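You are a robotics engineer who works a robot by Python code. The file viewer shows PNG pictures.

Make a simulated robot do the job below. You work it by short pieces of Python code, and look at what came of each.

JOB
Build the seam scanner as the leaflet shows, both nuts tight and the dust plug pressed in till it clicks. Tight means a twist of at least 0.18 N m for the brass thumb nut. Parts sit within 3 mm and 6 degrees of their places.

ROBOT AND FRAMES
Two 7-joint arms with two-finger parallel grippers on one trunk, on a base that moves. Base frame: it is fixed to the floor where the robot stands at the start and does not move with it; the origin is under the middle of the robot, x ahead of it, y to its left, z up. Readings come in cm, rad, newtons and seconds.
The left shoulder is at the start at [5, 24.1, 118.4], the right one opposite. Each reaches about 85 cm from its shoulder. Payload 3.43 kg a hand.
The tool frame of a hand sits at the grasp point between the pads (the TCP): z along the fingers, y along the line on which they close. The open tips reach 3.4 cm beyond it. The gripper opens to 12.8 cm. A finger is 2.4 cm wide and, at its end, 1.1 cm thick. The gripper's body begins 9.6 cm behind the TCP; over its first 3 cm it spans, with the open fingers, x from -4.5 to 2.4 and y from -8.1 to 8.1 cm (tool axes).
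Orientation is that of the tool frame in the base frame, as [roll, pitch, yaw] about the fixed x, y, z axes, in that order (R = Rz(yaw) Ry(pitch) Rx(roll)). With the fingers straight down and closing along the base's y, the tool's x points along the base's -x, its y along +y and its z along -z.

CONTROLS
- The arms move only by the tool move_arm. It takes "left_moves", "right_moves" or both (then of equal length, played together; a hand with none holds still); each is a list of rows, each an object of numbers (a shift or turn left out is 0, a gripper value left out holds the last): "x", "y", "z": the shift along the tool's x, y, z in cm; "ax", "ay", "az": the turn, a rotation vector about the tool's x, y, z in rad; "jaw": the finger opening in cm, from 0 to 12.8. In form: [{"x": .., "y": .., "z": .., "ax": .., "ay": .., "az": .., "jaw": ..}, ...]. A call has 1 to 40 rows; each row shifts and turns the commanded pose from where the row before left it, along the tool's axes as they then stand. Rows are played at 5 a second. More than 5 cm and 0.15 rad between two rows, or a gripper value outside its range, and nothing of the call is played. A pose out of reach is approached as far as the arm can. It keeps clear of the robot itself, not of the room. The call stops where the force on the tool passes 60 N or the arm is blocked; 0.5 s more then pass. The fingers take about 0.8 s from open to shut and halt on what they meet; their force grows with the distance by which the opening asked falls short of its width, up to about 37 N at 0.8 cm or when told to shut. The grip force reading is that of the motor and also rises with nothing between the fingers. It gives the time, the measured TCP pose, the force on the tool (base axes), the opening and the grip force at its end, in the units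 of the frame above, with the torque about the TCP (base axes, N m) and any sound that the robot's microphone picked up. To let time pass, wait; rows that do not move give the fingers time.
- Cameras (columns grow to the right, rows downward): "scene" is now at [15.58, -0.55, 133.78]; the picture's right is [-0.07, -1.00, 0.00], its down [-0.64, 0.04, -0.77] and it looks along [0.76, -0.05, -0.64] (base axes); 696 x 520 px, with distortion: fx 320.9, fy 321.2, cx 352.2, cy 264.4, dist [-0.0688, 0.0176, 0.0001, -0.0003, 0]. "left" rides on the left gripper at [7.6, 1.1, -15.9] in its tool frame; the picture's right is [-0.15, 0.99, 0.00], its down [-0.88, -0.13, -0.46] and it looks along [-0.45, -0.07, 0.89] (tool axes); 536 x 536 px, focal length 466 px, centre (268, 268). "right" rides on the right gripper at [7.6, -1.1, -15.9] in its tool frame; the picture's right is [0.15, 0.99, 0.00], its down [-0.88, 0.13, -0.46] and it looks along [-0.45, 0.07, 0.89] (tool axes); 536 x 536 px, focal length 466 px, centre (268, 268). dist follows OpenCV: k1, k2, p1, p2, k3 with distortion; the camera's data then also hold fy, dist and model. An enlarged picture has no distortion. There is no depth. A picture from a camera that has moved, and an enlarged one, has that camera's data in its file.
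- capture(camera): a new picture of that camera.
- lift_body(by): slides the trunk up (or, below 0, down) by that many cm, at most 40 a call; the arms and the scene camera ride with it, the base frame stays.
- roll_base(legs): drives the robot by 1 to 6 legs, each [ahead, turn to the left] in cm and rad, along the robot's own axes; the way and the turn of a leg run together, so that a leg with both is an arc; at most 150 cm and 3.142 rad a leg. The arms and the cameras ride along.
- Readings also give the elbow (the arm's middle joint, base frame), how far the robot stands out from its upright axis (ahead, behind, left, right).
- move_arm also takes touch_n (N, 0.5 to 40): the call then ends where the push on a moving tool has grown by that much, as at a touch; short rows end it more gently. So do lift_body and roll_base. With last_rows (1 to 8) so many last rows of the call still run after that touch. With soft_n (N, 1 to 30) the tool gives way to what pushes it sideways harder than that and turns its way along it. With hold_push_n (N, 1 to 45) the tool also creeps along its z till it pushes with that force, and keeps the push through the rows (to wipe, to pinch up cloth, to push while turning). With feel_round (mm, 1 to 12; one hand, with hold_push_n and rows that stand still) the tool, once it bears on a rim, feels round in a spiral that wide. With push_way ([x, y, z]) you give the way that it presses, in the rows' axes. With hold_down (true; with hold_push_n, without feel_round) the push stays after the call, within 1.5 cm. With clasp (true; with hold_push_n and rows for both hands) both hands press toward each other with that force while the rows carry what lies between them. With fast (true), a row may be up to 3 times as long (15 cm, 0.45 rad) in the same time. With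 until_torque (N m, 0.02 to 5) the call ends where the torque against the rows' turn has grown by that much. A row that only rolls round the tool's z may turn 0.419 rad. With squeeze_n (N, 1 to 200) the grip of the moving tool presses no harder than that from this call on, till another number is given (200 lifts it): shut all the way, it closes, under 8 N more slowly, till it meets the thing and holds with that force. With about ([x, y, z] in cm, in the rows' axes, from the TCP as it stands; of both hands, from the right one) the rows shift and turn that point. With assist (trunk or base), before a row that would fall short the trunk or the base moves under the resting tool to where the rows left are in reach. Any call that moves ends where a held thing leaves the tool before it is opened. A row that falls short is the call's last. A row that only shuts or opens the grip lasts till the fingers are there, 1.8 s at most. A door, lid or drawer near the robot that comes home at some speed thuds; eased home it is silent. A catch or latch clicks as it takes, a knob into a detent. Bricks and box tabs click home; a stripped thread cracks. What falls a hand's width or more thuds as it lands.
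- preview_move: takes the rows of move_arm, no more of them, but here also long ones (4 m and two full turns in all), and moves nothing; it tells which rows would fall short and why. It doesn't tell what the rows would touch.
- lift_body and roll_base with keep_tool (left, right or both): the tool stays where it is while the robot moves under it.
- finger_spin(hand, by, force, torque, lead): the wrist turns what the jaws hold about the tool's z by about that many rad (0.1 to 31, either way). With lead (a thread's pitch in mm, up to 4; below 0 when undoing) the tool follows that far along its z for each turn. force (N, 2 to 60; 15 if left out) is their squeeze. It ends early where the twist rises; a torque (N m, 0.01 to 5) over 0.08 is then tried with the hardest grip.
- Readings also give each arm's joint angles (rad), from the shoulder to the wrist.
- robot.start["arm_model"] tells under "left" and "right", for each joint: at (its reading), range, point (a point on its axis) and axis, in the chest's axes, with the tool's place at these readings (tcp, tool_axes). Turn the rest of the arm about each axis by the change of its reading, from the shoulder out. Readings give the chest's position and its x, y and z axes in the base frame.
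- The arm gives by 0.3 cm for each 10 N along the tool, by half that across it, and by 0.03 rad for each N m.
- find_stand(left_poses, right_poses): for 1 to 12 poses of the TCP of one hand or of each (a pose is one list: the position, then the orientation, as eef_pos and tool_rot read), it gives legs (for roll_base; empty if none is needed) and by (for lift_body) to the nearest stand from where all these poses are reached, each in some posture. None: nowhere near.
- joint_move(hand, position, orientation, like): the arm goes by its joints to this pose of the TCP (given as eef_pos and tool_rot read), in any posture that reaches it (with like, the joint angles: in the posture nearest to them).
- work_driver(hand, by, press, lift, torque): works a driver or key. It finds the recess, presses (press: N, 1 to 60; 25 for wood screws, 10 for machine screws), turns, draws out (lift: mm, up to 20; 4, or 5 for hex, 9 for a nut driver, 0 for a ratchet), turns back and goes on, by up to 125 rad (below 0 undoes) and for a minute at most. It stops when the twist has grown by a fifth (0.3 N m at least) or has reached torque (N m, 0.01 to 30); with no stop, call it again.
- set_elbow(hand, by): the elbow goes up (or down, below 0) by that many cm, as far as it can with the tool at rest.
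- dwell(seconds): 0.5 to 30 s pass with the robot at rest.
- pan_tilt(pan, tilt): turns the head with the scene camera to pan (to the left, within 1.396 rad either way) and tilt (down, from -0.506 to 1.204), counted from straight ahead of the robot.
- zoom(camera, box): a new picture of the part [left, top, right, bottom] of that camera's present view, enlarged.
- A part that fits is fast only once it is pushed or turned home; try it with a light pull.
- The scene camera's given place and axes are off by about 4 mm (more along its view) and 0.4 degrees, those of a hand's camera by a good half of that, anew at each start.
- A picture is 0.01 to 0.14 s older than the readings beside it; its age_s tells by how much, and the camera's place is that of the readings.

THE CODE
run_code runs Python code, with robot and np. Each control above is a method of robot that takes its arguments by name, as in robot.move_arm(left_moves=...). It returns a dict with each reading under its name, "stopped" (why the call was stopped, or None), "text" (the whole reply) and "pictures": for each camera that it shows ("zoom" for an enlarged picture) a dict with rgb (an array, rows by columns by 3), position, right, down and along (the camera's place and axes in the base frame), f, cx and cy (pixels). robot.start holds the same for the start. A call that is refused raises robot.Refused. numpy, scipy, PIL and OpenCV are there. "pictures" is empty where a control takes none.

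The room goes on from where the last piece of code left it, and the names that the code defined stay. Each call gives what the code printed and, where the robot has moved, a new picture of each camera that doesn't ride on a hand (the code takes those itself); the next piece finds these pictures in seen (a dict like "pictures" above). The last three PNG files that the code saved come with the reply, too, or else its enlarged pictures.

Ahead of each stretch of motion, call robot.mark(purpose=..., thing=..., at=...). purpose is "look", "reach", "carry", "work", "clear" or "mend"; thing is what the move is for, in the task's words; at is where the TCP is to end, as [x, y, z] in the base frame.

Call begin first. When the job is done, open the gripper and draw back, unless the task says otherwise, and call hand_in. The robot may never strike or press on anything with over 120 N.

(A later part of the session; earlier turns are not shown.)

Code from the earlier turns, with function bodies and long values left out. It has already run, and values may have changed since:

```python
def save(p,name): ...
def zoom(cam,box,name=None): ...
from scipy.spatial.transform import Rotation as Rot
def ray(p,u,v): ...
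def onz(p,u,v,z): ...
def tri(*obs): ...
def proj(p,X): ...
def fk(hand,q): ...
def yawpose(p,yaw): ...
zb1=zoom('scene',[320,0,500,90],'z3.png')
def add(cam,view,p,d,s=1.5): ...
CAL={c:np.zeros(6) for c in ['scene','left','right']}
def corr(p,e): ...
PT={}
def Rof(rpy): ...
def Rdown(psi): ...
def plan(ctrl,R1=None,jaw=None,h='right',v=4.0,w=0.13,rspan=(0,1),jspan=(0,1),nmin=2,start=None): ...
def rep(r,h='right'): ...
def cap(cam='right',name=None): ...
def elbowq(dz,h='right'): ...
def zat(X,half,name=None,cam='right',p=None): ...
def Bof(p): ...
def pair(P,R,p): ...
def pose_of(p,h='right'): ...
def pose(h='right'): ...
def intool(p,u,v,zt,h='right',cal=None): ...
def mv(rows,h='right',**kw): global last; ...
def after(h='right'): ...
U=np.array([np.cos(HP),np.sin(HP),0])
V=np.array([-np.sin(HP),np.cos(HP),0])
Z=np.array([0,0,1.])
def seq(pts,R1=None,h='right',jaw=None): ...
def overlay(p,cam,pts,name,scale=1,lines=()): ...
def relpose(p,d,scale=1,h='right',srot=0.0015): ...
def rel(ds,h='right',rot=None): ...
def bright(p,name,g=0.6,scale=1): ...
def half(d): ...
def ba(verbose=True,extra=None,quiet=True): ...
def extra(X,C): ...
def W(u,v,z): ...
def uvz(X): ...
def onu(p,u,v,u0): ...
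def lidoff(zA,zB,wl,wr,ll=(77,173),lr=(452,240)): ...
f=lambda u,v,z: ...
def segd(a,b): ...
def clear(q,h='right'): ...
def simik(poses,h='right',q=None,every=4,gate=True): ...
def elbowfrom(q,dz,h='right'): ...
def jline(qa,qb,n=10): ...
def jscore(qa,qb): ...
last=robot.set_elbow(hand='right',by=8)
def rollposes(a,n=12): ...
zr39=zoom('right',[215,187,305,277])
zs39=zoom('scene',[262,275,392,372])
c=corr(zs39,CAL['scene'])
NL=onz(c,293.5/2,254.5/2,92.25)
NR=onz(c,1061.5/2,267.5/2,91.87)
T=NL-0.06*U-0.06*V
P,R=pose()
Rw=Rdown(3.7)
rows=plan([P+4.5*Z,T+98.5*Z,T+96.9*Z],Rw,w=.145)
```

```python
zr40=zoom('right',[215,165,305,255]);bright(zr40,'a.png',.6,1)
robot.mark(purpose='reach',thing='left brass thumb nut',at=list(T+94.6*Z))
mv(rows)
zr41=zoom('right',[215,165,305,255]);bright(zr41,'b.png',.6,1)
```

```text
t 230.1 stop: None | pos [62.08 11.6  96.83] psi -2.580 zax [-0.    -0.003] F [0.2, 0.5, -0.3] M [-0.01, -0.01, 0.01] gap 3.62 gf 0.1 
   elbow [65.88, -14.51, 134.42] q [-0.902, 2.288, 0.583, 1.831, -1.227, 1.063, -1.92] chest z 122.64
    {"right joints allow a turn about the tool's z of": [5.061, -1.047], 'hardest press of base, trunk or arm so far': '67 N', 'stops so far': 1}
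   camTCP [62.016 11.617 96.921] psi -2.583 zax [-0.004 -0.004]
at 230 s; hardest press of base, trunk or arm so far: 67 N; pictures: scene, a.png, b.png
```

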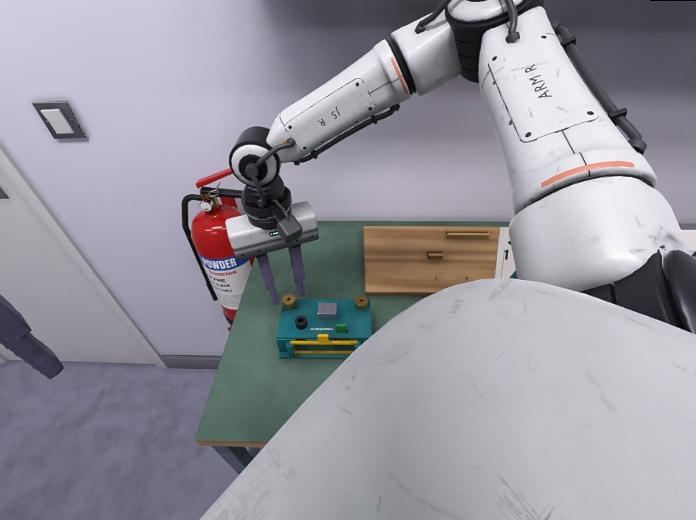

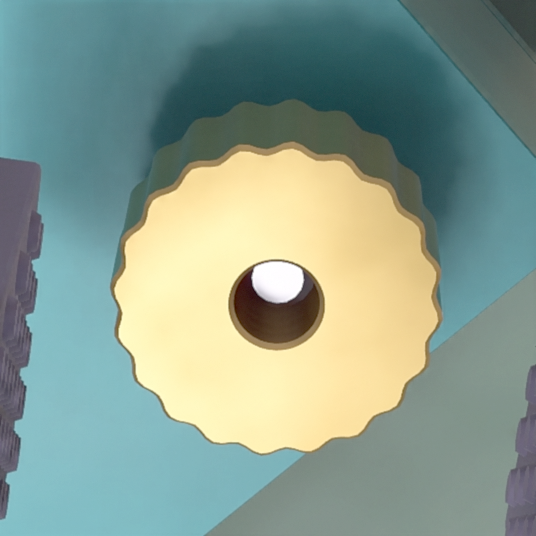

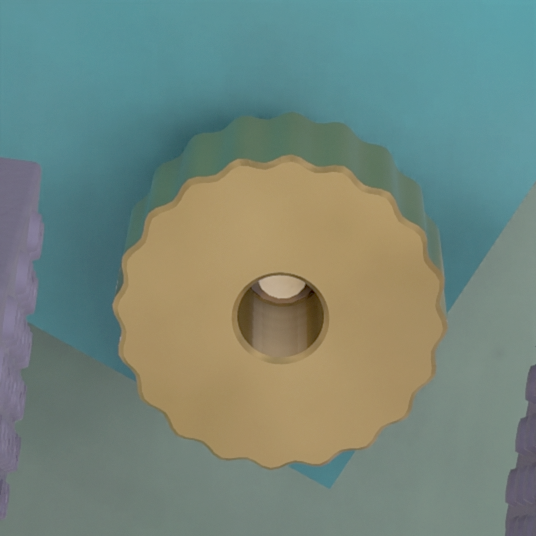

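```python
P,R=pose();t=intool(zr41,281,318,P[2]-92.24);print(t)
C=P+R@t;C[2]=0
rows=plan([C+96*Z,C+94.62*Z],Rw,v=0.8);simik(plan.poses,every=0)
mv(rows,touch_n=5)
robot.mark(purpose='work',thing='left brass thumb nut',at=list(C+94.2*Z))
mv([{'jaw':0}],squeeze_n=20)
def turnrows(a,step):
    n=int(np.ceil(abs(a)/step))+1;w=np.ones(n);w[0]=w[-1]=.5;return w/w.sum()*a
def fwd(a=4.2,step=.3):
    mv([{'az':float(x),'z':float(x/(2*np.pi)*.1)} for x in turnrows(a,step)],until_torque=0.1)
fwd()
zr42=zoom('right',[215,187,305,277]);bright(zr42,'b.png',.6,1)
zs42=zoom('scene',[262,275,392,372]);bright(zs42,'c.png',.8,1)
simik(rollposes(-4.2,20),every=5,gate=False)
```

```text
[-0.158  0.044  4.681]
t 231.5 stop: None | pos [62.07 11.69 94.59] psi -2.584 zax [-0.    -0.005] F [0.6, -0.8, 0.4] M [0.01, 0.01, -0.03] gap 3.62 gf 0.1 
   elbow [65.82, -13.7, 133.59] q [-0.956, 2.302, 0.571, 1.815, -1.25, 1.011, -1.911] chest z 122.64
    {"right joints allow a turn about the tool's z of": [5.061, -1.047], 'hardest press of base, trunk or arm so far': '67 N', 'stops so far': 1}
   camTCP [62.227 11.717 94.543] psi -2.584 zax [-0.002 -0.003]
t 232.4 stop: None | pos [62.13 11.74 94.59] psi -2.585 zax [-0.002  0.004] F [0.0, -0.4, -0.5] M [-0.02, -0.03, 0.04] gap 2.48 gf 12.2 
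   elbow [65.9, -13.89, 133.51] q [-0.953, 2.295, 0.569, 1.824, -1.257, 1.002, -1.908] chest z 122.64
    {'left_mean force': [0.23, 0.07, 0.14], 'right_mean force': [-0.14, -0.1, -0.13], "right joints allow a turn about the tool's z of": [5.061, -1.047], 'hardest press of base, trunk or arm so far': '67 N', 'stops so far': 1}
   camTCP [62.085 11.712 94.453] psi -2.584 zax [-0.005  0.006]
t 236.0 stop: None | pos [62.02 11.65 94.49] psi -0.497 zax [-0.001 -0.   ] F [0.3, -0.2, -0.3] M [-0.01, 0.06, -0.01] gap 2.41 gf 18.1 
   elbow [64.76, -12.26, 135.7] q [-0.887, 2.389, 0.44, 1.822, -1.155, 0.908, 2.25] chest z 122.61
    {"right joints allow a turn about the tool's z of": [0.873, -5.236], 'hardest press of base, trunk or arm so far': '67 N', 'stops so far': 1}
   camTCP [62.131 11.751 94.332] psi -0.496 zax [ 0.001 -0.001]
0 [62.1 11.8 94.3] [-0.91  2.37  0.47  1.81 -1.18  0.93  2.04] elb [ 64.8 -12.6 135.3] clr 15.5 23.1 err 0.0000
5 [62.1 11.8 94.3] [-0.97  2.3   0.58  1.81 -1.26  1.01  1.03] elb [ 66.  -13.7 133.4] clr 14.0 23.6 err 0.0000
10 [62.1 11.8 94.3] [-1.02  2.25  0.67  1.81 -1.32  1.07  0.  ] elb [ 66.6 -14.4 131.9] clr 12.9 26.5 err 0.0000
15 [62.1 11.8 94.3] [-1.07  2.22  0.75  1.81 -1.36  1.12 -1.04] elb [ 67.1 -14.9 130.8] clr 12.0 22.5 err 0.0000
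19 [62.1 11.8 94.3] [-1.1   2.2   0.8   1.81 -1.38  1.14 -1.87] elb [ 67.3 -15.2 130.1] clr 11.4 24.2 err 0.0000
worst clearance [11.4 22.4]
at 236 s; hardest press of base, trunk or arm so far: 67 N; pictures: scene, b.png, c.png
```

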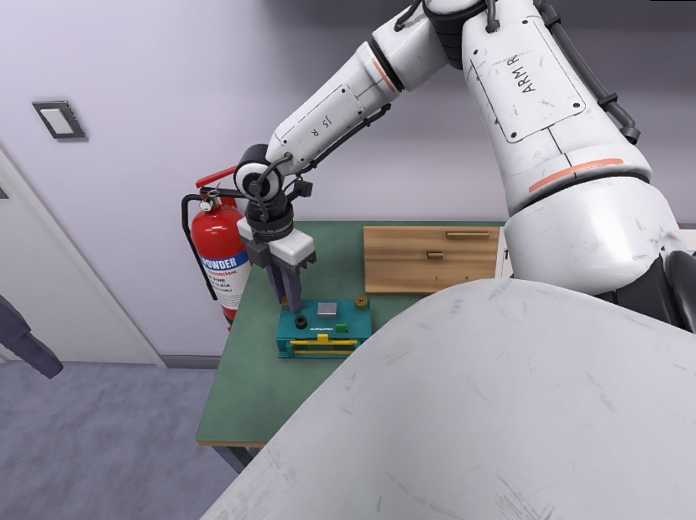

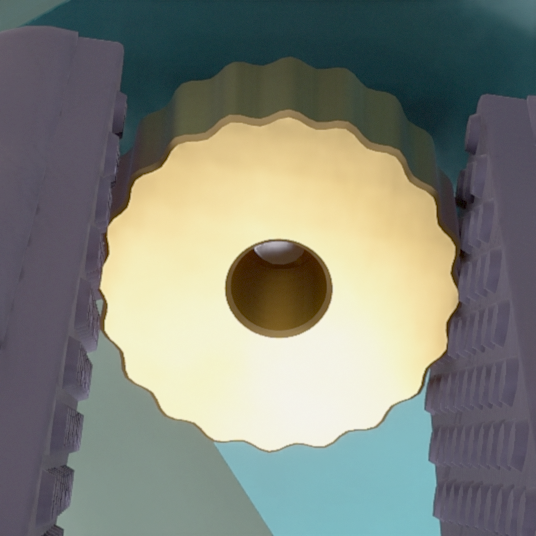

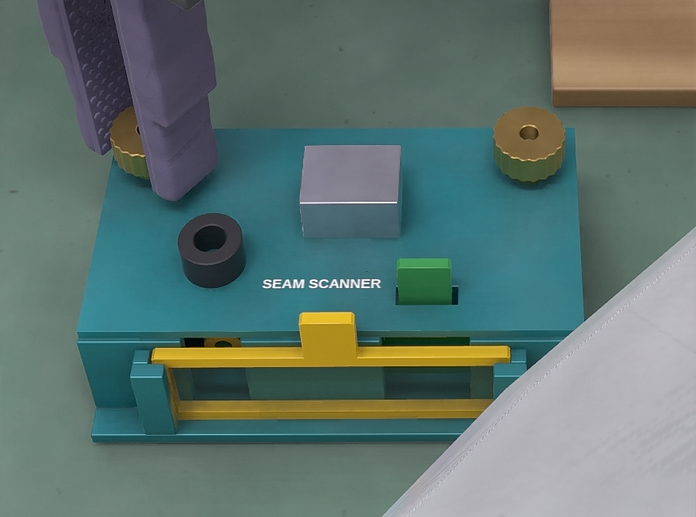

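```python
def back(a=4.2):
    simik(rollposes(-a,20),every=0)
    mv([{'jaw':3.3}]+[{'az':-float(x)} for x in turnrows(a,.41)]+[{'jaw':0}])
for i in range(5):
    back();fwd(4.2,.3 if i<4 else .2)
    if last['stopped']: break
zr42=zoom('right',[215,187,305,277]);bright(zr42,'b.png',.6,1)
zs42=zoom('scene',[262,275,392,372]);bright(zs42,'c.png',.8,1)
```

```text
t 240.3 stop: None | pos [62.09 11.76 94.44] psi -2.579 zax [-0.     0.004] F [-1.1, 0.4, 0.1] M [-0.01, 0.0, -0.01] gap 2.48 gf 17.4 
   elbow [66.15, -13.96, 133.16] q [-0.977, 2.276, 0.604, 1.822, -1.281, 1.023, -1.904] chest z 122.61
    {"right joints allow a turn about the tool's z of": [5.061, -1.047], 'hardest press of base, trunk or arm so far': '67 N', 'stops so far': 1}
   camTCP [61.944 11.761 94.441] psi -2.578 zax [-0.005  0.004]
t 243.9 stop: None | pos [62.04 11.79 94.38] psi -0.497 zax [-0.003 -0.002] F [0.0, -2.4, 0.9] M [-0.05, -0.01, 0.03] gap 2.48 gf 17.2 
   elbow [64.23, -11.52, 136.26] q [-0.876, 2.416, 0.407, 1.815, -1.119, 0.881, 2.227] chest z 122.57
    {"right joints allow a turn about the tool's z of": [0.873, -5.236], 'hardest press of base, trunk or arm so far': '67 N', 'stops so far': 1}
   camTCP [62.141 11.788 94.341] psi -0.499 zax [-0.001 -0.003]
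t 248.2 stop: None | pos [62.24 11.75 94.4 ] psi -2.576 zax [-0.001  0.002] F [0.4, 0.1, 0.4] M [0.02, -0.03, -0.03] gap 2.45 gf 17.3 
   elbow [66.51, -14.19, 132.42] q [-0.993, 2.258, 0.639, 1.822, -1.3, 1.051, -1.899] chest z 122.51
    {"right joints allow a turn about the tool's z of": [5.061, -1.047], 'hardest press of base, trunk or arm so far': '67 N', 'stops so far': 1}
   camTCP [62.056 11.78  94.542] psi -2.576 zax [-0.004  0.001]
t 251.8 stop: None | pos [62.09 11.77 94.46] psi -0.497 zax [0.003 0.   ] F [-0.3, -0.3, -0.3] M [-0.04, 0.01, -0.01] gap 2.49 gf 17.0 
   elbow [64.39, -11.72, 136.49] q [-0.876, 2.409, 0.414, 1.826, -1.138, 0.883, 2.239] chest z 122.62
    {"right joints allow a turn about the tool's z of": [0.873, -5.236], 'hardest press of base, trunk or arm so far': '67 N', 'stops so far': 1}
   camTCP [62.082 11.805 94.388] psi -0.496 zax [ 0.004 -0.001]
t 256.3 stop: None | pos [62.08 11.78 94.49] psi -2.575 zax [-0.003 -0.001] F [-0.4, 0.5, 0.9] M [-0.02, 0.01, 0.0] gap 2.45 gf 18.0 
   elbow [66.37, -13.86, 132.69] q [-0.991, 2.264, 0.632, 1.822, -1.297, 1.045, -1.901] chest z 122.62
    {"right joints allow a turn about the tool's z of": [5.061, -1.047], 'hardest press of base, trunk or arm so far': '67 N', 'stops so far': 1}
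   camTCP [62.09  11.706 94.616] psi -2.576 zax [-0.003  0.001]
t 259.9 stop: None | pos [62.14 11.77 94.43] psi -0.498 zax [ 0.004 -0.001] F [0.6, -2.6, 1.2] M [-0.03, -0.02, 0.03] gap 2.45 gf 18.1 
   elbow [64.38, -12.08, 136.08] q [-0.881, 2.402, 0.424, 1.822, -1.143, 0.895, 2.243] chest z 122.6
    {"right joints allow a turn about the tool's z of": [0.873, -5.236], 'hardest press of base, trunk or arm so far': '67 N', 'stops so far': 1}
   camTCP [62.26  11.727 94.305] psi -0.498 zax [ 0.004 -0.002]
t 264.2 stop: None | pos [62.12 11.76 94.48] psi -2.573 zax [-0.005  0.004] F [0.2, -0.7, 0.2] M [0.01, -0.01, -0.04] gap 2.46 gf 17.7 
   elbow [66.26, -14.12, 133.26] q [-0.967, 2.281, 0.593, 1.824, -1.271, 1.018, -1.915] chest z 122.57
    {"right joints allow a turn about the tool's z of": [5.061, -1.047], 'hardest press of base, trunk or arm so far': '67 N', 'stops so far': 1}
   camTCP [62.065 11.673 94.398] psi -2.574 zax [-0.005  0.004]
t 267.8 stop: None | pos [62.09 11.84 94.39] psi -0.495 zax [-0.    -0.001] F [-0.2, -0.7, 0.5] M [-0.02, -0.03, 0.03] gap 2.47 gf 17.7 
   elbow [64.31, -12.0, 136.12] q [-0.883, 2.4, 0.424, 1.822, -1.145, 0.894, 2.239] chest z 122.73
    {"right joints allow a turn about the tool's z of": [0.873, -5.236], 'hardest press of base, trunk or arm so far': '67 N', 'stops so far': 1}
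   camTCP [62.171 11.862 94.337] psi -0.495 zax [ 0.001 -0.001]
t 272.0 stop: None | pos [62.06 11.7  94.36] psi -2.575 zax [-0.003  0.   ] F [-0.4, -0.1, -0.1] M [-0.02, 0.0, 0.0] gap 2.47 gf 17.9 
   elbow [66.48, -14.15, 132.94] q [-0.981, 2.274, 0.614, 1.822, -1.286, 1.033, -1.906] chest z 122.66
    {"right joints allow a turn about the tool's z of": [5.061, -1.047], 'hardest press of base, trunk or arm so far': '67 N', 'stops so far': 1}
   camTCP [62.001 11.753 94.391] psi -2.574 zax [-0.004  0.002]
t 276.8 stop: None | pos [62.09 11.8  94.42] psi -0.489 zax [ 0.    -0.002] F [2.3, -0.4, 0.0] M [0.03, -0.17, 0.05] gap 2.47 gf 18.0 
   elbow [64.27, -12.22, 136.02] q [-0.887, 2.396, 0.431, 1.82, -1.148, 0.899, 2.238] chest z 122.77
    {"right joints allow a turn about the tool's z of": [0.873, -5.236], 'hardest press of base, trunk or arm so far': '67 N', 'stops so far': 1}
   camTCP [62.247 11.829 94.425] psi -0.492 zax [ 0.    -0.001]
at 277 s; hardest press of base, trunk or arm so far: 67 N; pictures: scene, b.png, c.png
```

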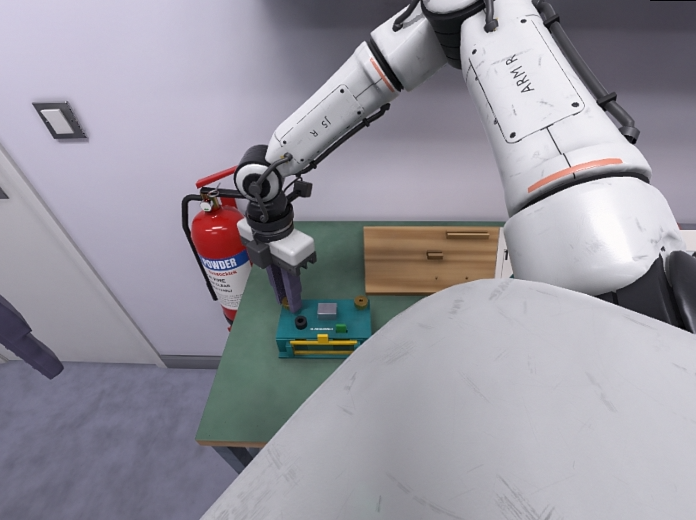

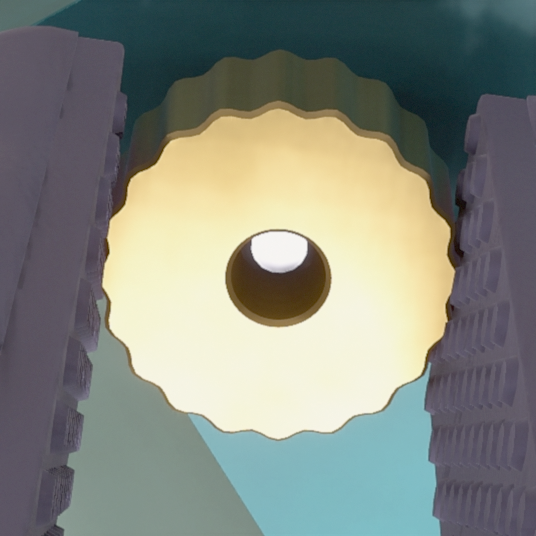

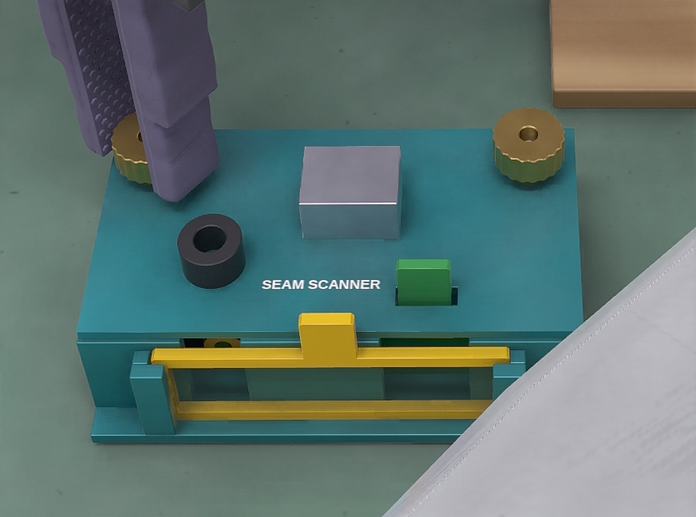

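```python
simik(rollposes(-3.4,20),every=0)
mv([{'jaw':3.3},{'z':.28,'az':-.1}]+[{'az':-float(x)} for x in turnrows(3.3,.41)]+[{'jaw':0}])
mv([{'az':.12}]*26,until_torque=0.1)
zr42=zoom('right',[215,187,305,277]);bright(zr42,'b.png',.6,1)
zs42=zoom('scene',[262,275,392,372]);bright(zs42,'c.png',.8,1)
```

```text
t 280.9 stop: None | pos [62.01 11.86 94.07] psi 2.905 zax [-0.001  0.003] F [-0.3, 0.3, 0.0] M [-0.02, -0.02, -0.02] gap 2.45 gf 18.0 
   elbow [66.18, -14.19, 132.69] q [-0.988, 2.276, 0.611, 1.822, -1.295, 1.021, -1.098] chest z 122.8
    {"right joints allow a turn about the tool's z of": [4.189, -1.92], 'hardest press of base, trunk or arm so far': '67 N', 'stops so far': 1}
   camTCP [61.928 11.855 94.165] psi 2.907 zax [-0.002  0.004]
t 281.8 stop: stopped in row 3 (right hand): the torque grew by the amount asked; the commanded pose is now the measured one | pos [61.99 11.87 94.07] psi 2.796 zax [-0.     0.003] F [-0.6, -0.9, -0.3] M [0.03, -0.07, -0.03] gap 2.45 gf 18.9 
   elbow [66.2, -13.84, 133.15] q [-0.979, 2.286, 0.593, 1.822, -1.283, 1.009, -0.991] chest z 122.8
    {"right joints allow a turn about the tool's z of": [4.189, -1.92], 'hardest press of base, trunk or arm so far': '67 N', 'stops so far': 1, 'stopped in row 3 (right hand)': 'the torque grew by the amount asked; the commanded pose is now the measured one'}
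   camTCP [61.976 11.756 94.187] psi 2.797 zax [-0.001  0.004]
at 282 s; hardest press of base, trunk or arm so far: 67 N; pictures: scene, b.png, c.png
```

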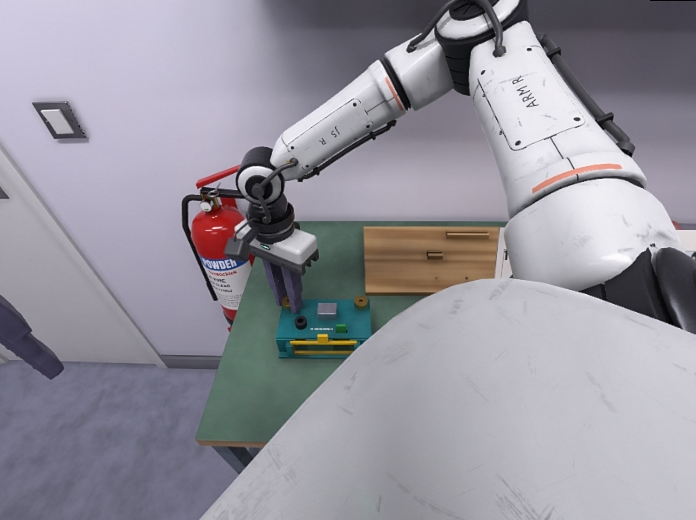

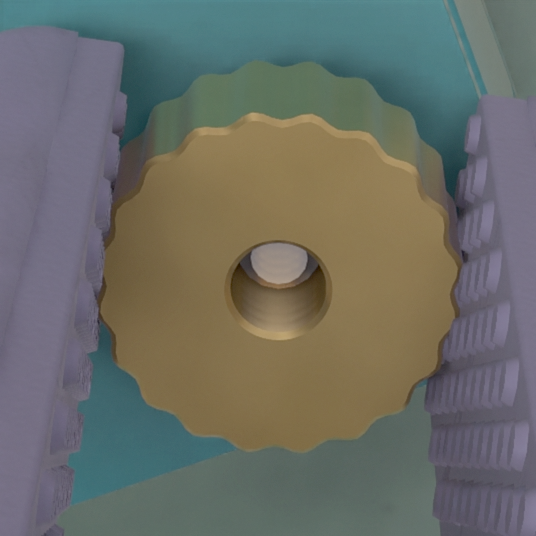

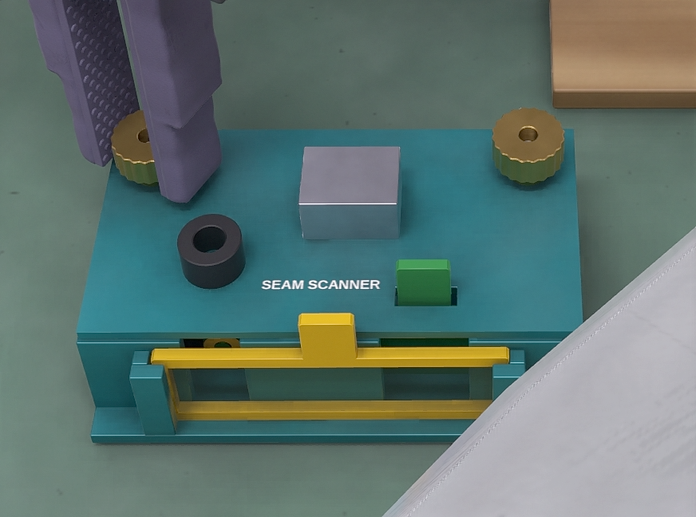

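```python
mv([{'jaw':0},{},{}]+[{'az':.025}]*14,squeeze_n=200,hold_push_n=9,until_torque=0.33)
zr42=zoom('right',[215,187,305,277]);bright(zr42,'b.png',.6,1)
zs42=zoom('scene',[262,275,392,372]);bright(zs42,'c.png',.8,1)
```

```text
t 287.1 stop: None | pos [62.06 11.81 94.07] psi 2.469 zax [0.005 0.   ] F [1.4, -1.6, 10.9] M [-0.06, -0.01, 0.24] gap 2.45 gf 35.9 
   elbow [66.0, -13.16, 133.86] q [-0.962, 2.318, 0.553, 1.819, -1.258, 0.981, -0.668] chest z 122.82
    {"right joints allow a turn about the tool's z of": [3.84, -2.269], 'hardest press of base, trunk or arm so far': '67 N', 'stops so far': 1}
   camTCP [61.904 11.821 94.141] psi 2.470 zax [ 0.006 -0.   ]
at 287 s; hardest press of base, trunk or arm so far: 67 N; pictures: scene, b.png, c.png
```

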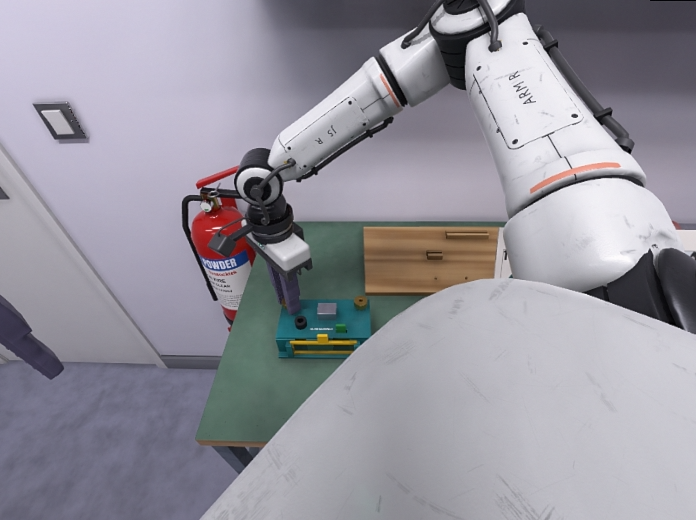

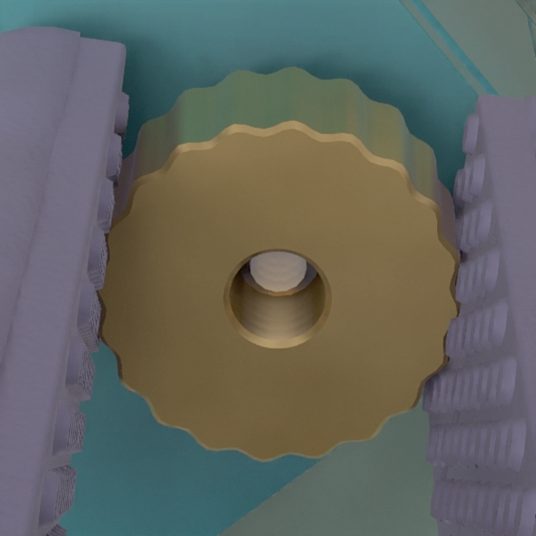

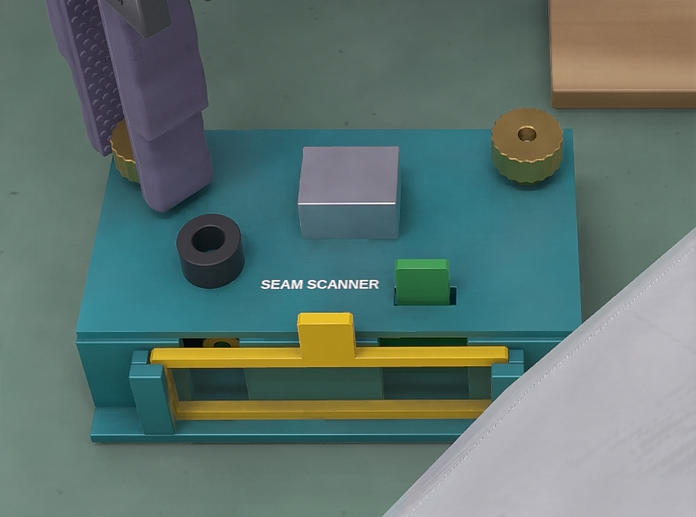

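```python
mv([{'az':.025}]*5,hold_push_n=8)
zr42=zoom('right',[215,187,305,277]);bright(zr42,'b.png',.6,1)
zs42=zoom('scene',[262,275,392,372]);bright(zs42,'c.png',.8,1)
```

```text
t 288.5 stop: None | pos [62.06 11.82 94.05] psi 2.338 zax [0.003 0.002] F [0.4, 0.1, 8.4] M [-0.09, 0.0, 0.23] gap 2.45 gf 35.9 
   elbow [65.72, -13.17, 134.19] q [-0.951, 2.323, 0.538, 1.819, -1.244, 0.967, -0.546] chest z 122.81
    {"right joints allow a turn about the tool's z of": [3.665, -2.443], 'hardest press of base, trunk or arm so far': '67 N', 'stops so far': 1}
   camTCP [61.921 11.847 94.055] psi 2.337 zax [0.001 0.006]
at 289 s; hardest press of base, trunk or arm so far: 67 N; pictures: scene, b.png, c.png
```

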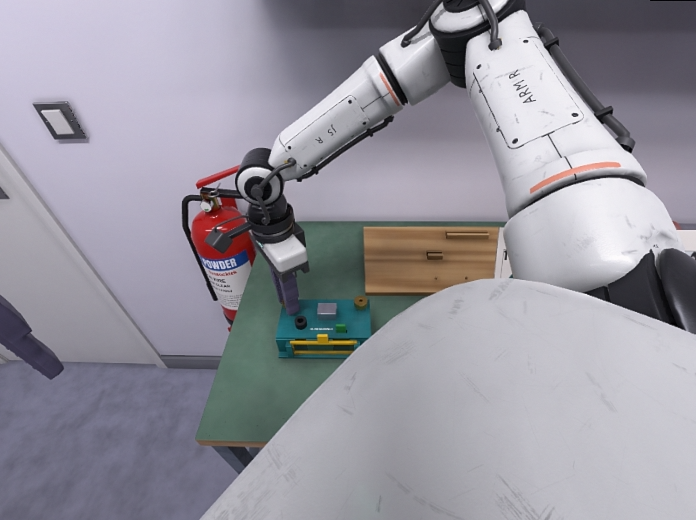

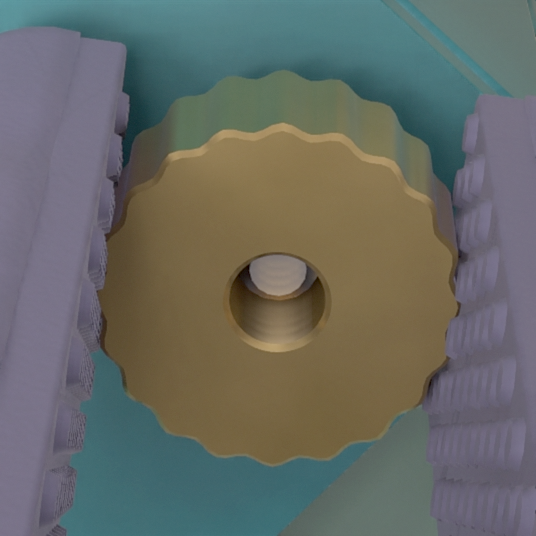

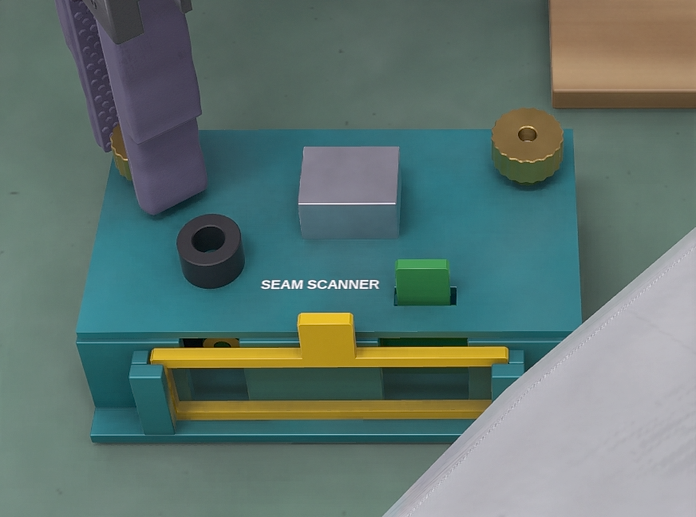

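```python
P,R=pose()
robot.mark(purpose='clear',thing='left brass thumb nut',at=list(P+3.3*Z))
mv([{'jaw':3.5,'z':-.2}]+[{},{}]+rel([[0,0,.6],[0,0,1.2],[0,0,1.4]]))
G=PT['plug'].copy();G[2]=0;Rp=Rdown(2.15)
rows=plan([P+6*Z,[82,-6,101],G+99.5*Z,G+94.3*Z],Rp,jaw=3.2);q=simik(plan.poses,every=3)
q=simik([(G+91.3*Z,Rp)],q=q)
T=W(59.0,-0.55,0)
for psi in [2.15,3.0]:
    plan([G+95*Z,G+99*Z,[81,-7,101],T+101*Z,T+97.5*Z],Rdown(psi),rspan=(.4,.9),start=(G+91.3*Z,Rp));simik(plan.poses,q=q,every=3,gate=False)
bright(zb1,'a.png',.8,2)
```

```text
t 290.1 stop: None | pos [62.03 11.76 96.99] psi 2.325 zax [0.002 0.006] F [-0.2, 1.0, -0.4] M [-0.05, -0.02, -0.01] gap 3.51 gf 0.0 
   elbow [65.3, -14.61, 135.22] q [-0.871, 2.306, 0.543, 1.838, -1.206, 1.033, -0.555] chest z 122.62
    {"right joints allow a turn about the tool's z of": [3.665, -2.443], 'hardest press of base, trunk or arm so far': '67 N', 'stops so far': 1}
   camTCP [61.916 11.77  97.074] psi 2.327 zax [-0.     0.007]
0 [62.3 11.4 98.2] [-0.84  2.29  0.54  1.84 -1.19  1.06 -0.57] elb [ 65.4 -15.3 135.5] clr 15.2 23.4 err 0.0000
3 [ 69.8   4.8 100.4] [-0.62  2.02  0.41  1.81 -1.26  1.23 -0.77] elb [ 66.6 -23.8 133.2] clr 13.2 16.6 err 0.0000
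6 [ 77.6  -3.8 100.7] [-0.24  1.65  0.22  1.7  -1.49  1.54 -1.  ] elb [ 66.4 -31.7 125. ] clr 7.1 11.5 err 0.0000
9 [ 81.2 -14.7 100.5] [-0.33  1.17  0.79  1.67 -1.94  2.01 -1.3 ] elb [ 62.7 -35.2 112. ] clr -4.5 8.8 err 0.0001
12 [ 80.8 -26.3  99.2] [-0.73  0.99  1.25  1.69 -1.98  2.01 -1.54] elb [ 57.5 -41.1 110.8] clr -3.3 7.0 err 0.0001
15 [ 80.4 -31.6  94.3] [-0.78  0.86  1.26  1.64 -2.06  1.91 -1.69] elb [ 54.1 -42.8 108.8] clr -5.1 7.0 err 0.0000
worst clearance [-5.1  6.5]
Traceback (most recent call last):
  File "code105", line 6, in <module>
    rows=plan([P+6*Z,[82,-6,101],G+99.5*Z,G+94.3*Z],Rp,jaw=3.2);q=simik(plan.poses,every=3)
                                                                  ~~~~~^^^^^^^^^^^^^^^^^^^^
  File "code76", line 23, in simik
    if gate: assert worst[0]>5 and worst[1]>2,'too near the leaflet'
                    ^^^^^^^^^^^^^^^^^^^^^^^^^
AssertionError: too near the leaflet
at 290 s; hardest press of base, trunk or arm so far: 67 N; pictures: scene
```

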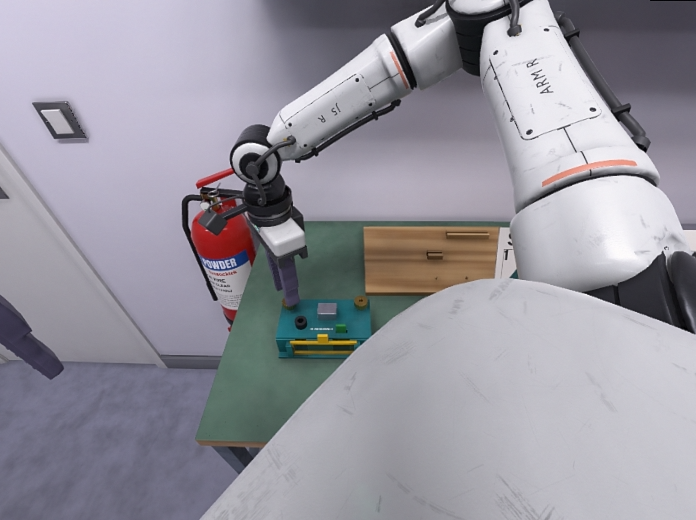

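```python
q0=np.array(last['right_joint angles'])
qe=simik([(G+96*Z,Rp)],q=[0.318,2.053,-1.147,1.422,-0.876,0.974,-1.895],every=1)
for dz in [0,2]:
    qq=elbowfrom(qe,dz);print(qq);jline(q0,qq)
P=pose()[0]
for dz in [3,5]:
    plan([P+3*Z,[79,-8,100],G+99*Z,G+94.3*Z],Rp,jaw=3.2);simik(plan.poses,q=elbowfrom(q0,dz),every=3,gate=False)
bright(zb1,'a.png',.8,2)
```

```text
0 [ 80.4 -31.6  96. ] [ 0.39  2.22 -1.35  1.65 -0.81  0.83 -1.84] elb [ 58.  -37.3 138.8] clr 9.7 6.5 err 0.0000
worst clearance [9.7 6.5]
[ 0.39   2.223 -1.346  1.649 -0.809  0.833 -1.836]
0.0 tcp [62.  11.7 97. ] u 63.1 z [ 0.    0.01 -1.  ] psi 2.33 elb [ 65.4 -14.5 135.2] clr 15.1 23.7
0.1 tcp [66.5  8.6 97.5] u 67.0 z [ 0.04 -0.02 -1.  ] psi 2.33 elb [ 64.9 -16.4 136.9] clr 15.9 20.6
0.2 tcp [70.6  5.1 98.2] u 70.6 z [ 0.07 -0.05 -1.  ] psi 2.32 elb [ 64.4 -18.5 138.3] clr 16.6 17.4
0.3 tcp [74.3  1.1 99. ] u 73.6 z [ 0.09 -0.07 -0.99] psi 2.30 elb [ 63.7 -20.7 139.5] clr 16.8 14.4
0.4 tcp [77.4 -3.3 99.7] u 76.0 z [ 0.1  -0.08 -0.99] psi 2.28 elb [ 63.  -23.  140.3] clr 16.0 11.8
0.5 tcp [ 79.8  -8.  100.2] u 77.6 z [ 0.1  -0.08 -0.99] psi 2.26 elb [ 62.2 -25.5 140.9] clr 15.2 9.7
0.6 tcp [ 81.5 -12.9 100.4] u 78.5 z [ 0.09 -0.08 -0.99] psi 2.23 elb [ 61.4 -27.9 141.1] clr 14.4 8.7
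0.7 tcp [ 82.4 -17.9 100. ] u 78.6 z [ 0.08 -0.07 -0.99] psi 2.21 elb [ 60.6 -30.4 141. ] clr 13.8 8.7
0.8 tcp [ 82.5 -22.7  99.2] u 78.0 z [ 0.05 -0.05 -1.  ] psi 2.18 elb [ 59.7 -32.8 140.5] clr 13.1 8.5
0.9 tcp [ 81.8 -27.3  97.9] u 76.7 z [ 0.03 -0.03 -1.  ] psi 2.16 elb [ 58.9 -35.1 139.8] clr 11.8 7.6
1.0 tcp [ 80.4 -31.6  96. ] u 74.7 z [ 0.  0. -1.] psi 2.15 elb [ 58.  -37.3 138.8] clr 9.7 6.5
[ 0.146  2.261 -1.304  1.649 -0.537  0.732 -2.015]
0.0 tcp [62.  11.7 97. ] u 63.1 z [ 0.    0.01 -1.  ] psi 2.33 elb [ 65.4 -14.5 135.2] clr 15.1 23.7
0.1 tcp [65.6  8.4 96.7] u 66.1 z [ 0.01 -0.03 -1.  ] psi 2.34 elb [ 65.  -16.  136.6] clr 15.7 20.6
0.2 tcp [68.9  4.9 96.6] u 68.9 z [ 0.01 -0.06 -1.  ] psi 2.34 elb [ 64.6 -17.6 137.8] clr 16.3 17.5
0.3 tcp [72.1  1.1 96.7] u 71.4 z [ 0.01 -0.08 -1.  ] psi 2.33 elb [ 64.1 -19.4 138.8] clr 16.1 14.4
0.4 tcp [74.8 -3.  97. ] u 73.5 z [ 0.01 -0.09 -1.  ] psi 2.31 elb [ 63.5 -21.2 139.7] clr 15.1 11.5
0.5 tcp [77.2 -7.4 97.2] u 75.1 z [-0.   -0.08 -1.  ] psi 2.29 elb [ 62.9 -23.2 140.4] clr 14.0 9.3
0.6 tcp [ 79.  -12.   97.4] u 76.3 z [-0.   -0.07 -1.  ] psi 2.26 elb [ 62.3 -25.2 140.9] clr 13.1 8.0
0.7 tcp [ 80.3 -16.8  97.5] u 76.8 z [-0.01 -0.06 -1.  ] psi 2.23 elb [ 61.6 -27.3 141.2] clr 12.5 8.0
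0.8 tcp [ 81.  -21.7  97.3] u 76.7 z [-0.01 -0.04 -1.  ] psi 2.21 elb [ 60.8 -29.3 141.2] clr 12.3 8.0
0.9 tcp [ 81.1 -26.6  96.8] u 76.0 z [-0.   -0.02 -1.  ] psi 2.18 elb [ 60.  -31.4 141.1] clr 11.6 7.5
1.0 tcp [ 80.4 -31.6  96. ] u 74.7 z [ 0.  0. -1.] psi 2.15 elb [ 59.2 -33.4 140.8] clr 10.2 6.5
0 [62.3 11.4 98.2] [-0.75  2.41  0.37  1.84 -1.05  0.93 -0.64] elb [ 63.4 -13.7 138.6] clr 17.3 23.4 err 0.0000
3 [ 68.6   4.1 100. ] [-0.49  2.17  0.16  1.87 -1.13  1.06 -0.8 ] elb [ 64.9 -22.5 137.4] clr 16.0 15.8 err 0.0000
6 [ 75.2  -4.8 100. ] [-0.05  1.98 -0.27  1.82 -1.22  1.18 -1.01] elb [ 64.4 -30.8 134.4] clr 12.3 9.2 err 0.0000
9 [ 79.1 -15.2  99.7] [ 0.3   2.09 -0.8   1.77 -1.11  1.08 -1.31] elb [ 61.  -35.2 136.7] clr 12.2 6.6 err 0.0000
12 [ 80.1 -26.3  98.7] [ 0.5   2.21 -1.19  1.72 -1.    0.99 -1.61] elb [ 57.6 -38.6 137.9] clr 11.3 6.3 err 0.0000
15 [ 80.4 -31.6  94.3] [ 0.57  2.17 -1.41  1.64 -0.98  0.88 -1.74] elb [ 57.9 -39.6 136.1] clr 8.2 7.0 err 0.0000
worst clearance [8.2 6.3]
0 [62.3 11.4 98.2] [-0.71  2.51  0.26  1.84 -0.92  0.84 -0.72] elb [ 61.5 -12.1 140.7] clr 18.7 23.4 err 0.0000
3 [ 68.6   4.1 100. ] [-0.47  2.3   0.04  1.87 -0.99  0.94 -0.87] elb [ 63.2 -20.5 140.3] clr 17.7 15.8 err 0.0000
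6 [ 75.2  -4.8 100. ] [-0.15  2.14 -0.31  1.82 -1.06  1.02 -1.09] elb [ 63.2 -28.2 138.3] clr 13.9 9.2 err 0.0000
9 [ 79.1 -15.2  99.7] [ 0.18  2.16 -0.78  1.77 -1.01  1.   -1.36] elb [ 60.8 -33.5 138.6] clr 12.6 6.6 err 0.0000
12 [ 80.1 -26.3  98.7] [ 0.4   2.23 -1.17  1.72 -0.92  0.93 -1.65] elb [ 57.8 -37.3 139.2] clr 11.5 6.3 err 0.0000
15 [ 80.4 -31.6  94.3] [ 0.48  2.18 -1.39  1.64 -0.91  0.84 -1.78] elb [ 58.3 -38.5 137. ] clr 8.5 7.0 err 0.0000
worst clearance [8.5 6.3]
at 290 s; hardest press of base, trunk or arm so far: 67 N; pictures: a.png
```

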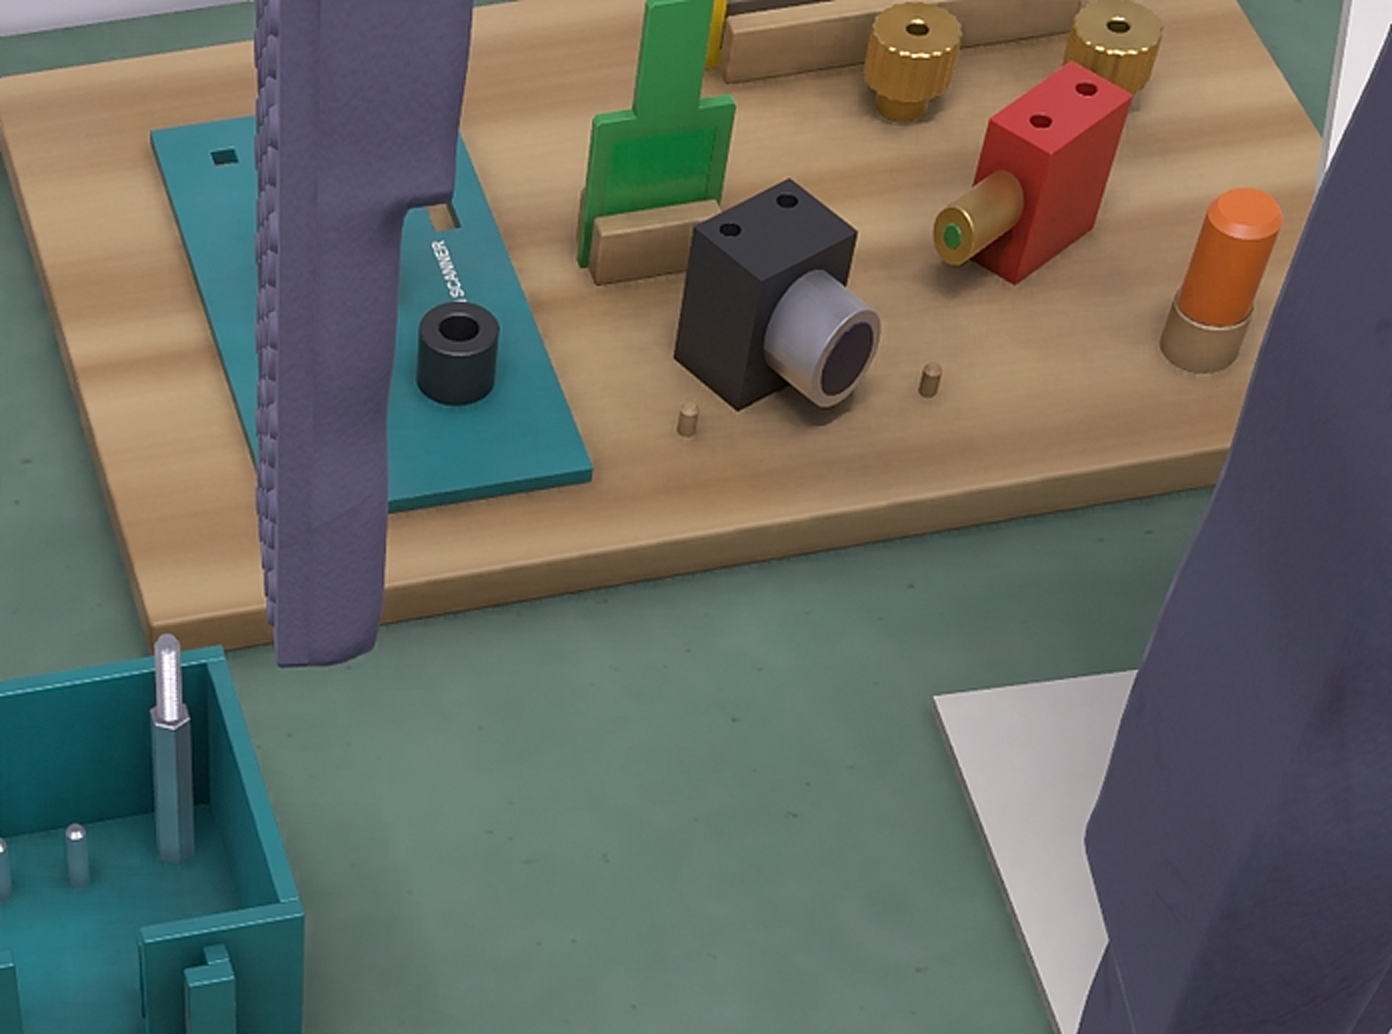

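```python
zr43=zoom('right',[60,20,460,420])
robot.mark(purpose='reach',thing='dust plug',at=list(G+91.35*Z))
last=robot.joint_move(hand='right',position=[float(x) for x in G+96*Z],orientation=[float(np.pi),0,2.15],like=[float(x) for x in elbowfrom(qe,.7)]);rep(last);after()
print(clear(np.array(last['right_joint angles']))[:2])
zr44=zoom('right',[180,110,360,290]);bright(zr44,'b.png',.7,1)
zs44=zoom('scene',[268,280,384,367]);bright(zs44,'c.png',.8,2)
```

```text
t 293.8 stop: None | pos [ 80.35 -31.68  96.  ] psi 2.154 zax [ 0.005 -0.001] F [-0.2, 0.2, -0.3] M [0.01, 0.0, -0.01] gap 3.51 gf 0.1 
   elbow [58.18, -36.36, 139.54] q [0.33, 2.236, -1.337, 1.656, -0.75, 0.796, -1.874] chest z 122.65
    {'hardest press of base, trunk or arm so far': '67 N', 'stops so far': 1}
   camTCP [ 80.355 -31.447  95.945] psi 2.154 zax [ 0.004 -0.001]
(np.float64(9.868986312060276), np.float64(6.508236746058589))
at 294 s; hardest press of base, trunk or arm so far: 67 N; pictures: scene, b.png, c.png
```

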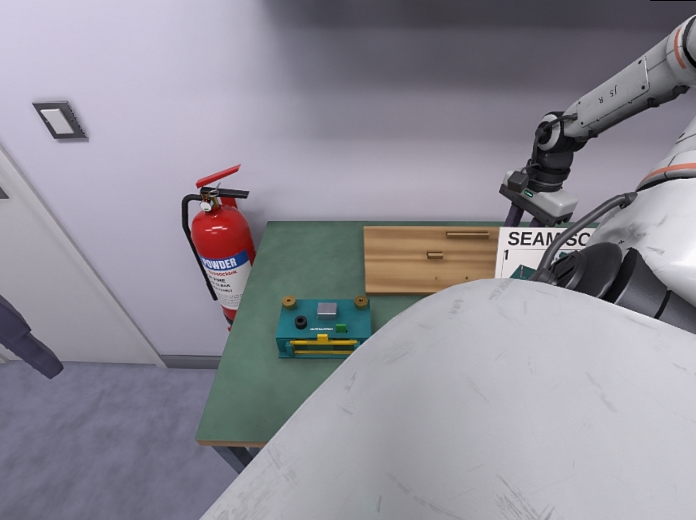

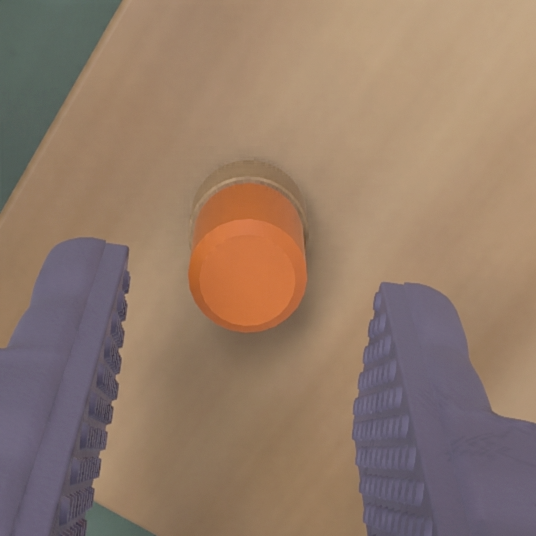

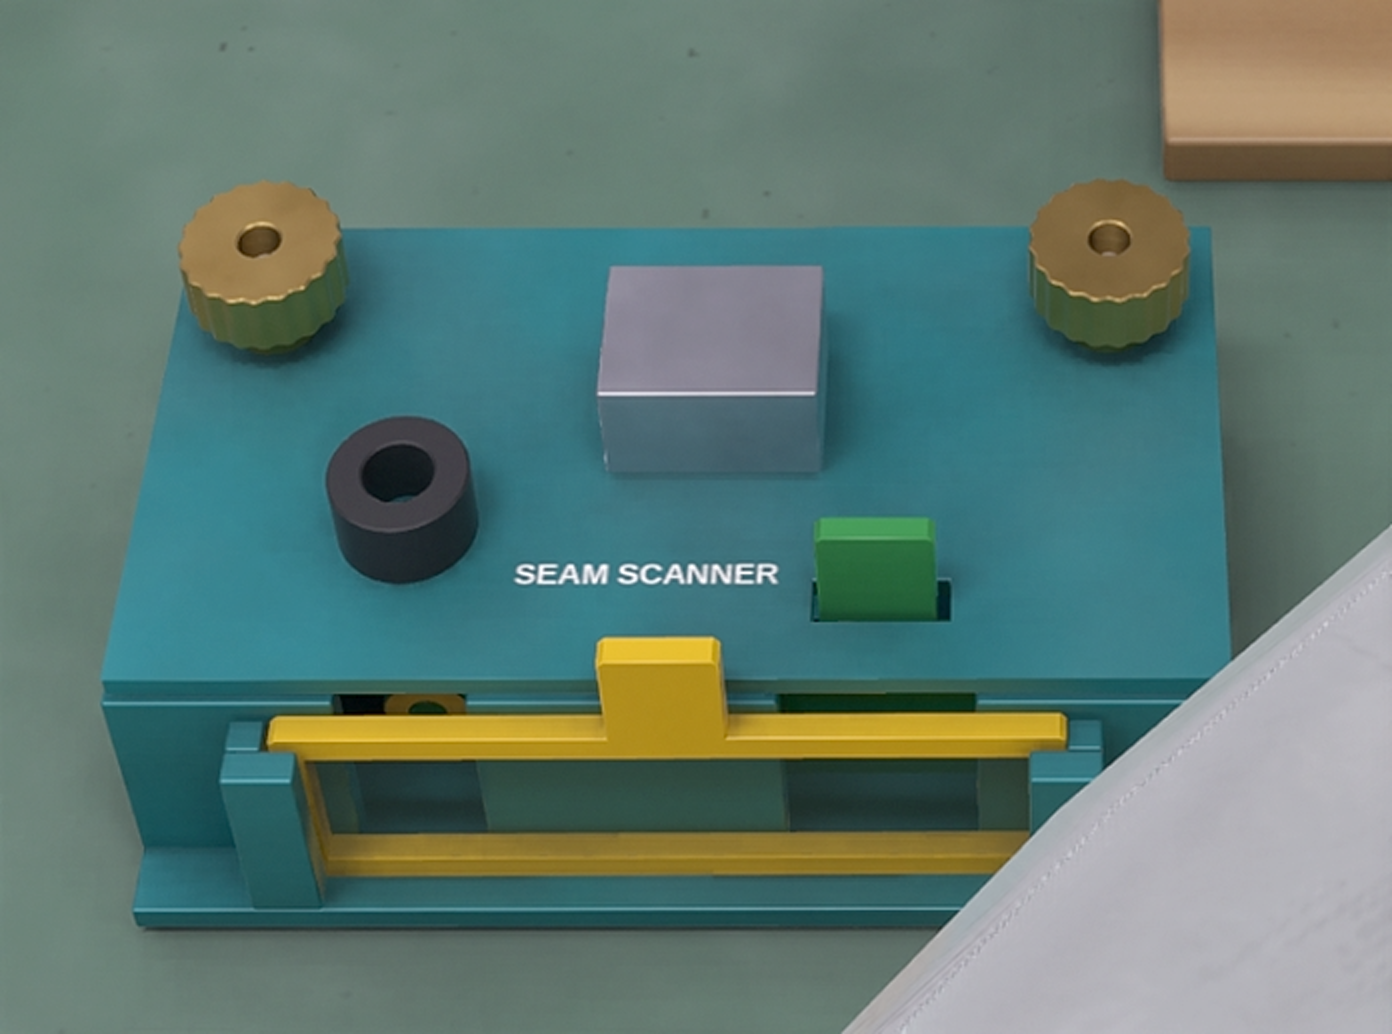

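```python
P,R=pose();t=intool(zr44,247,280,P[2]-89.55);print(t)
C=P+R@t;C[2]=0
rows=plan([C+94*Z,C+91.45*Z],Rp,v=1.0,jaw=3.0);simik(plan.poses,every=9)
mv(rows,touch_n=5)
if not last['stopped']: mv([{'jaw':0}])
zr45=zoom('right',[180,130,360,310]);bright(zr45,'b.png',.7,2)
c=corr(zs44,CAL['scene']);SK=onz(c,398/2,473/2,91.31)-0.06*V;print(uvz(SK))
```

```text
[-0.061  0.056  6.395]
0 [ 80.4 -31.5  95.6] [ 0.33  2.23 -1.34  1.66 -0.75  0.79 -1.87] elb [ 58.4 -36.4 139.3] clr 9.6 6.6 err 0.0000
6 [ 80.5 -31.5  91.4] [ 0.31  2.13 -1.37  1.63 -0.77  0.71 -1.85] elb [ 60.3 -36.1 136.9] clr 7.3 7.1 err 0.0000
worst clearance [7.3 6.6]
t 296.1 stop: None | pos [ 80.53 -31.6   91.49] psi 2.145 zax [-0.006 -0.004] F [0.5, 0.3, 0.9] M [0.01, 0.01, 0.01] gap 2.9 gf 0.1 
   elbow [60.14, -36.12, 136.98] q [0.311, 2.128, -1.372, 1.611, -0.771, 0.728, -1.857] chest z 122.65
    {"right joints allow a turn about the tool's z of": [6.109, -1.222], 'hardest press of base, trunk or arm so far': '67 N', 'stops so far': 1}
   camTCP [ 80.58  -31.553  91.597] psi 2.145 zax [-0.007 -0.   ]
t 296.9 stop: None | pos [ 80.52 -31.61  91.51] psi 2.145 zax [-0.006 -0.004] F [0.0, -0.2, 0.6] M [0.02, -0.03, -0.01] gap 1.87 gf 36.8 
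   elbow [60.14, -36.12, 136.98] q [0.311, 2.128, -1.372, 1.611, -0.771, 0.728, -1.857] chest z 122.65
    {'left_mean force': [0.3, 0.03, -0.27], 'right_mean force': [-0.16, 0.03, 0.1], "right joints allow a turn about the tool's z of": [6.109, -1.222], 'hardest press of base, trunk or arm so far': '67 N', 'stops so far': 1}
   camTCP [ 80.574 -31.567  91.61 ] psi 2.145 zax [-0.007 -0.001]
[58.978 -0.524 91.31 ]
at 297 s; hardest press of base, trunk or arm so far: 67 N; pictures: scene, b.png
```

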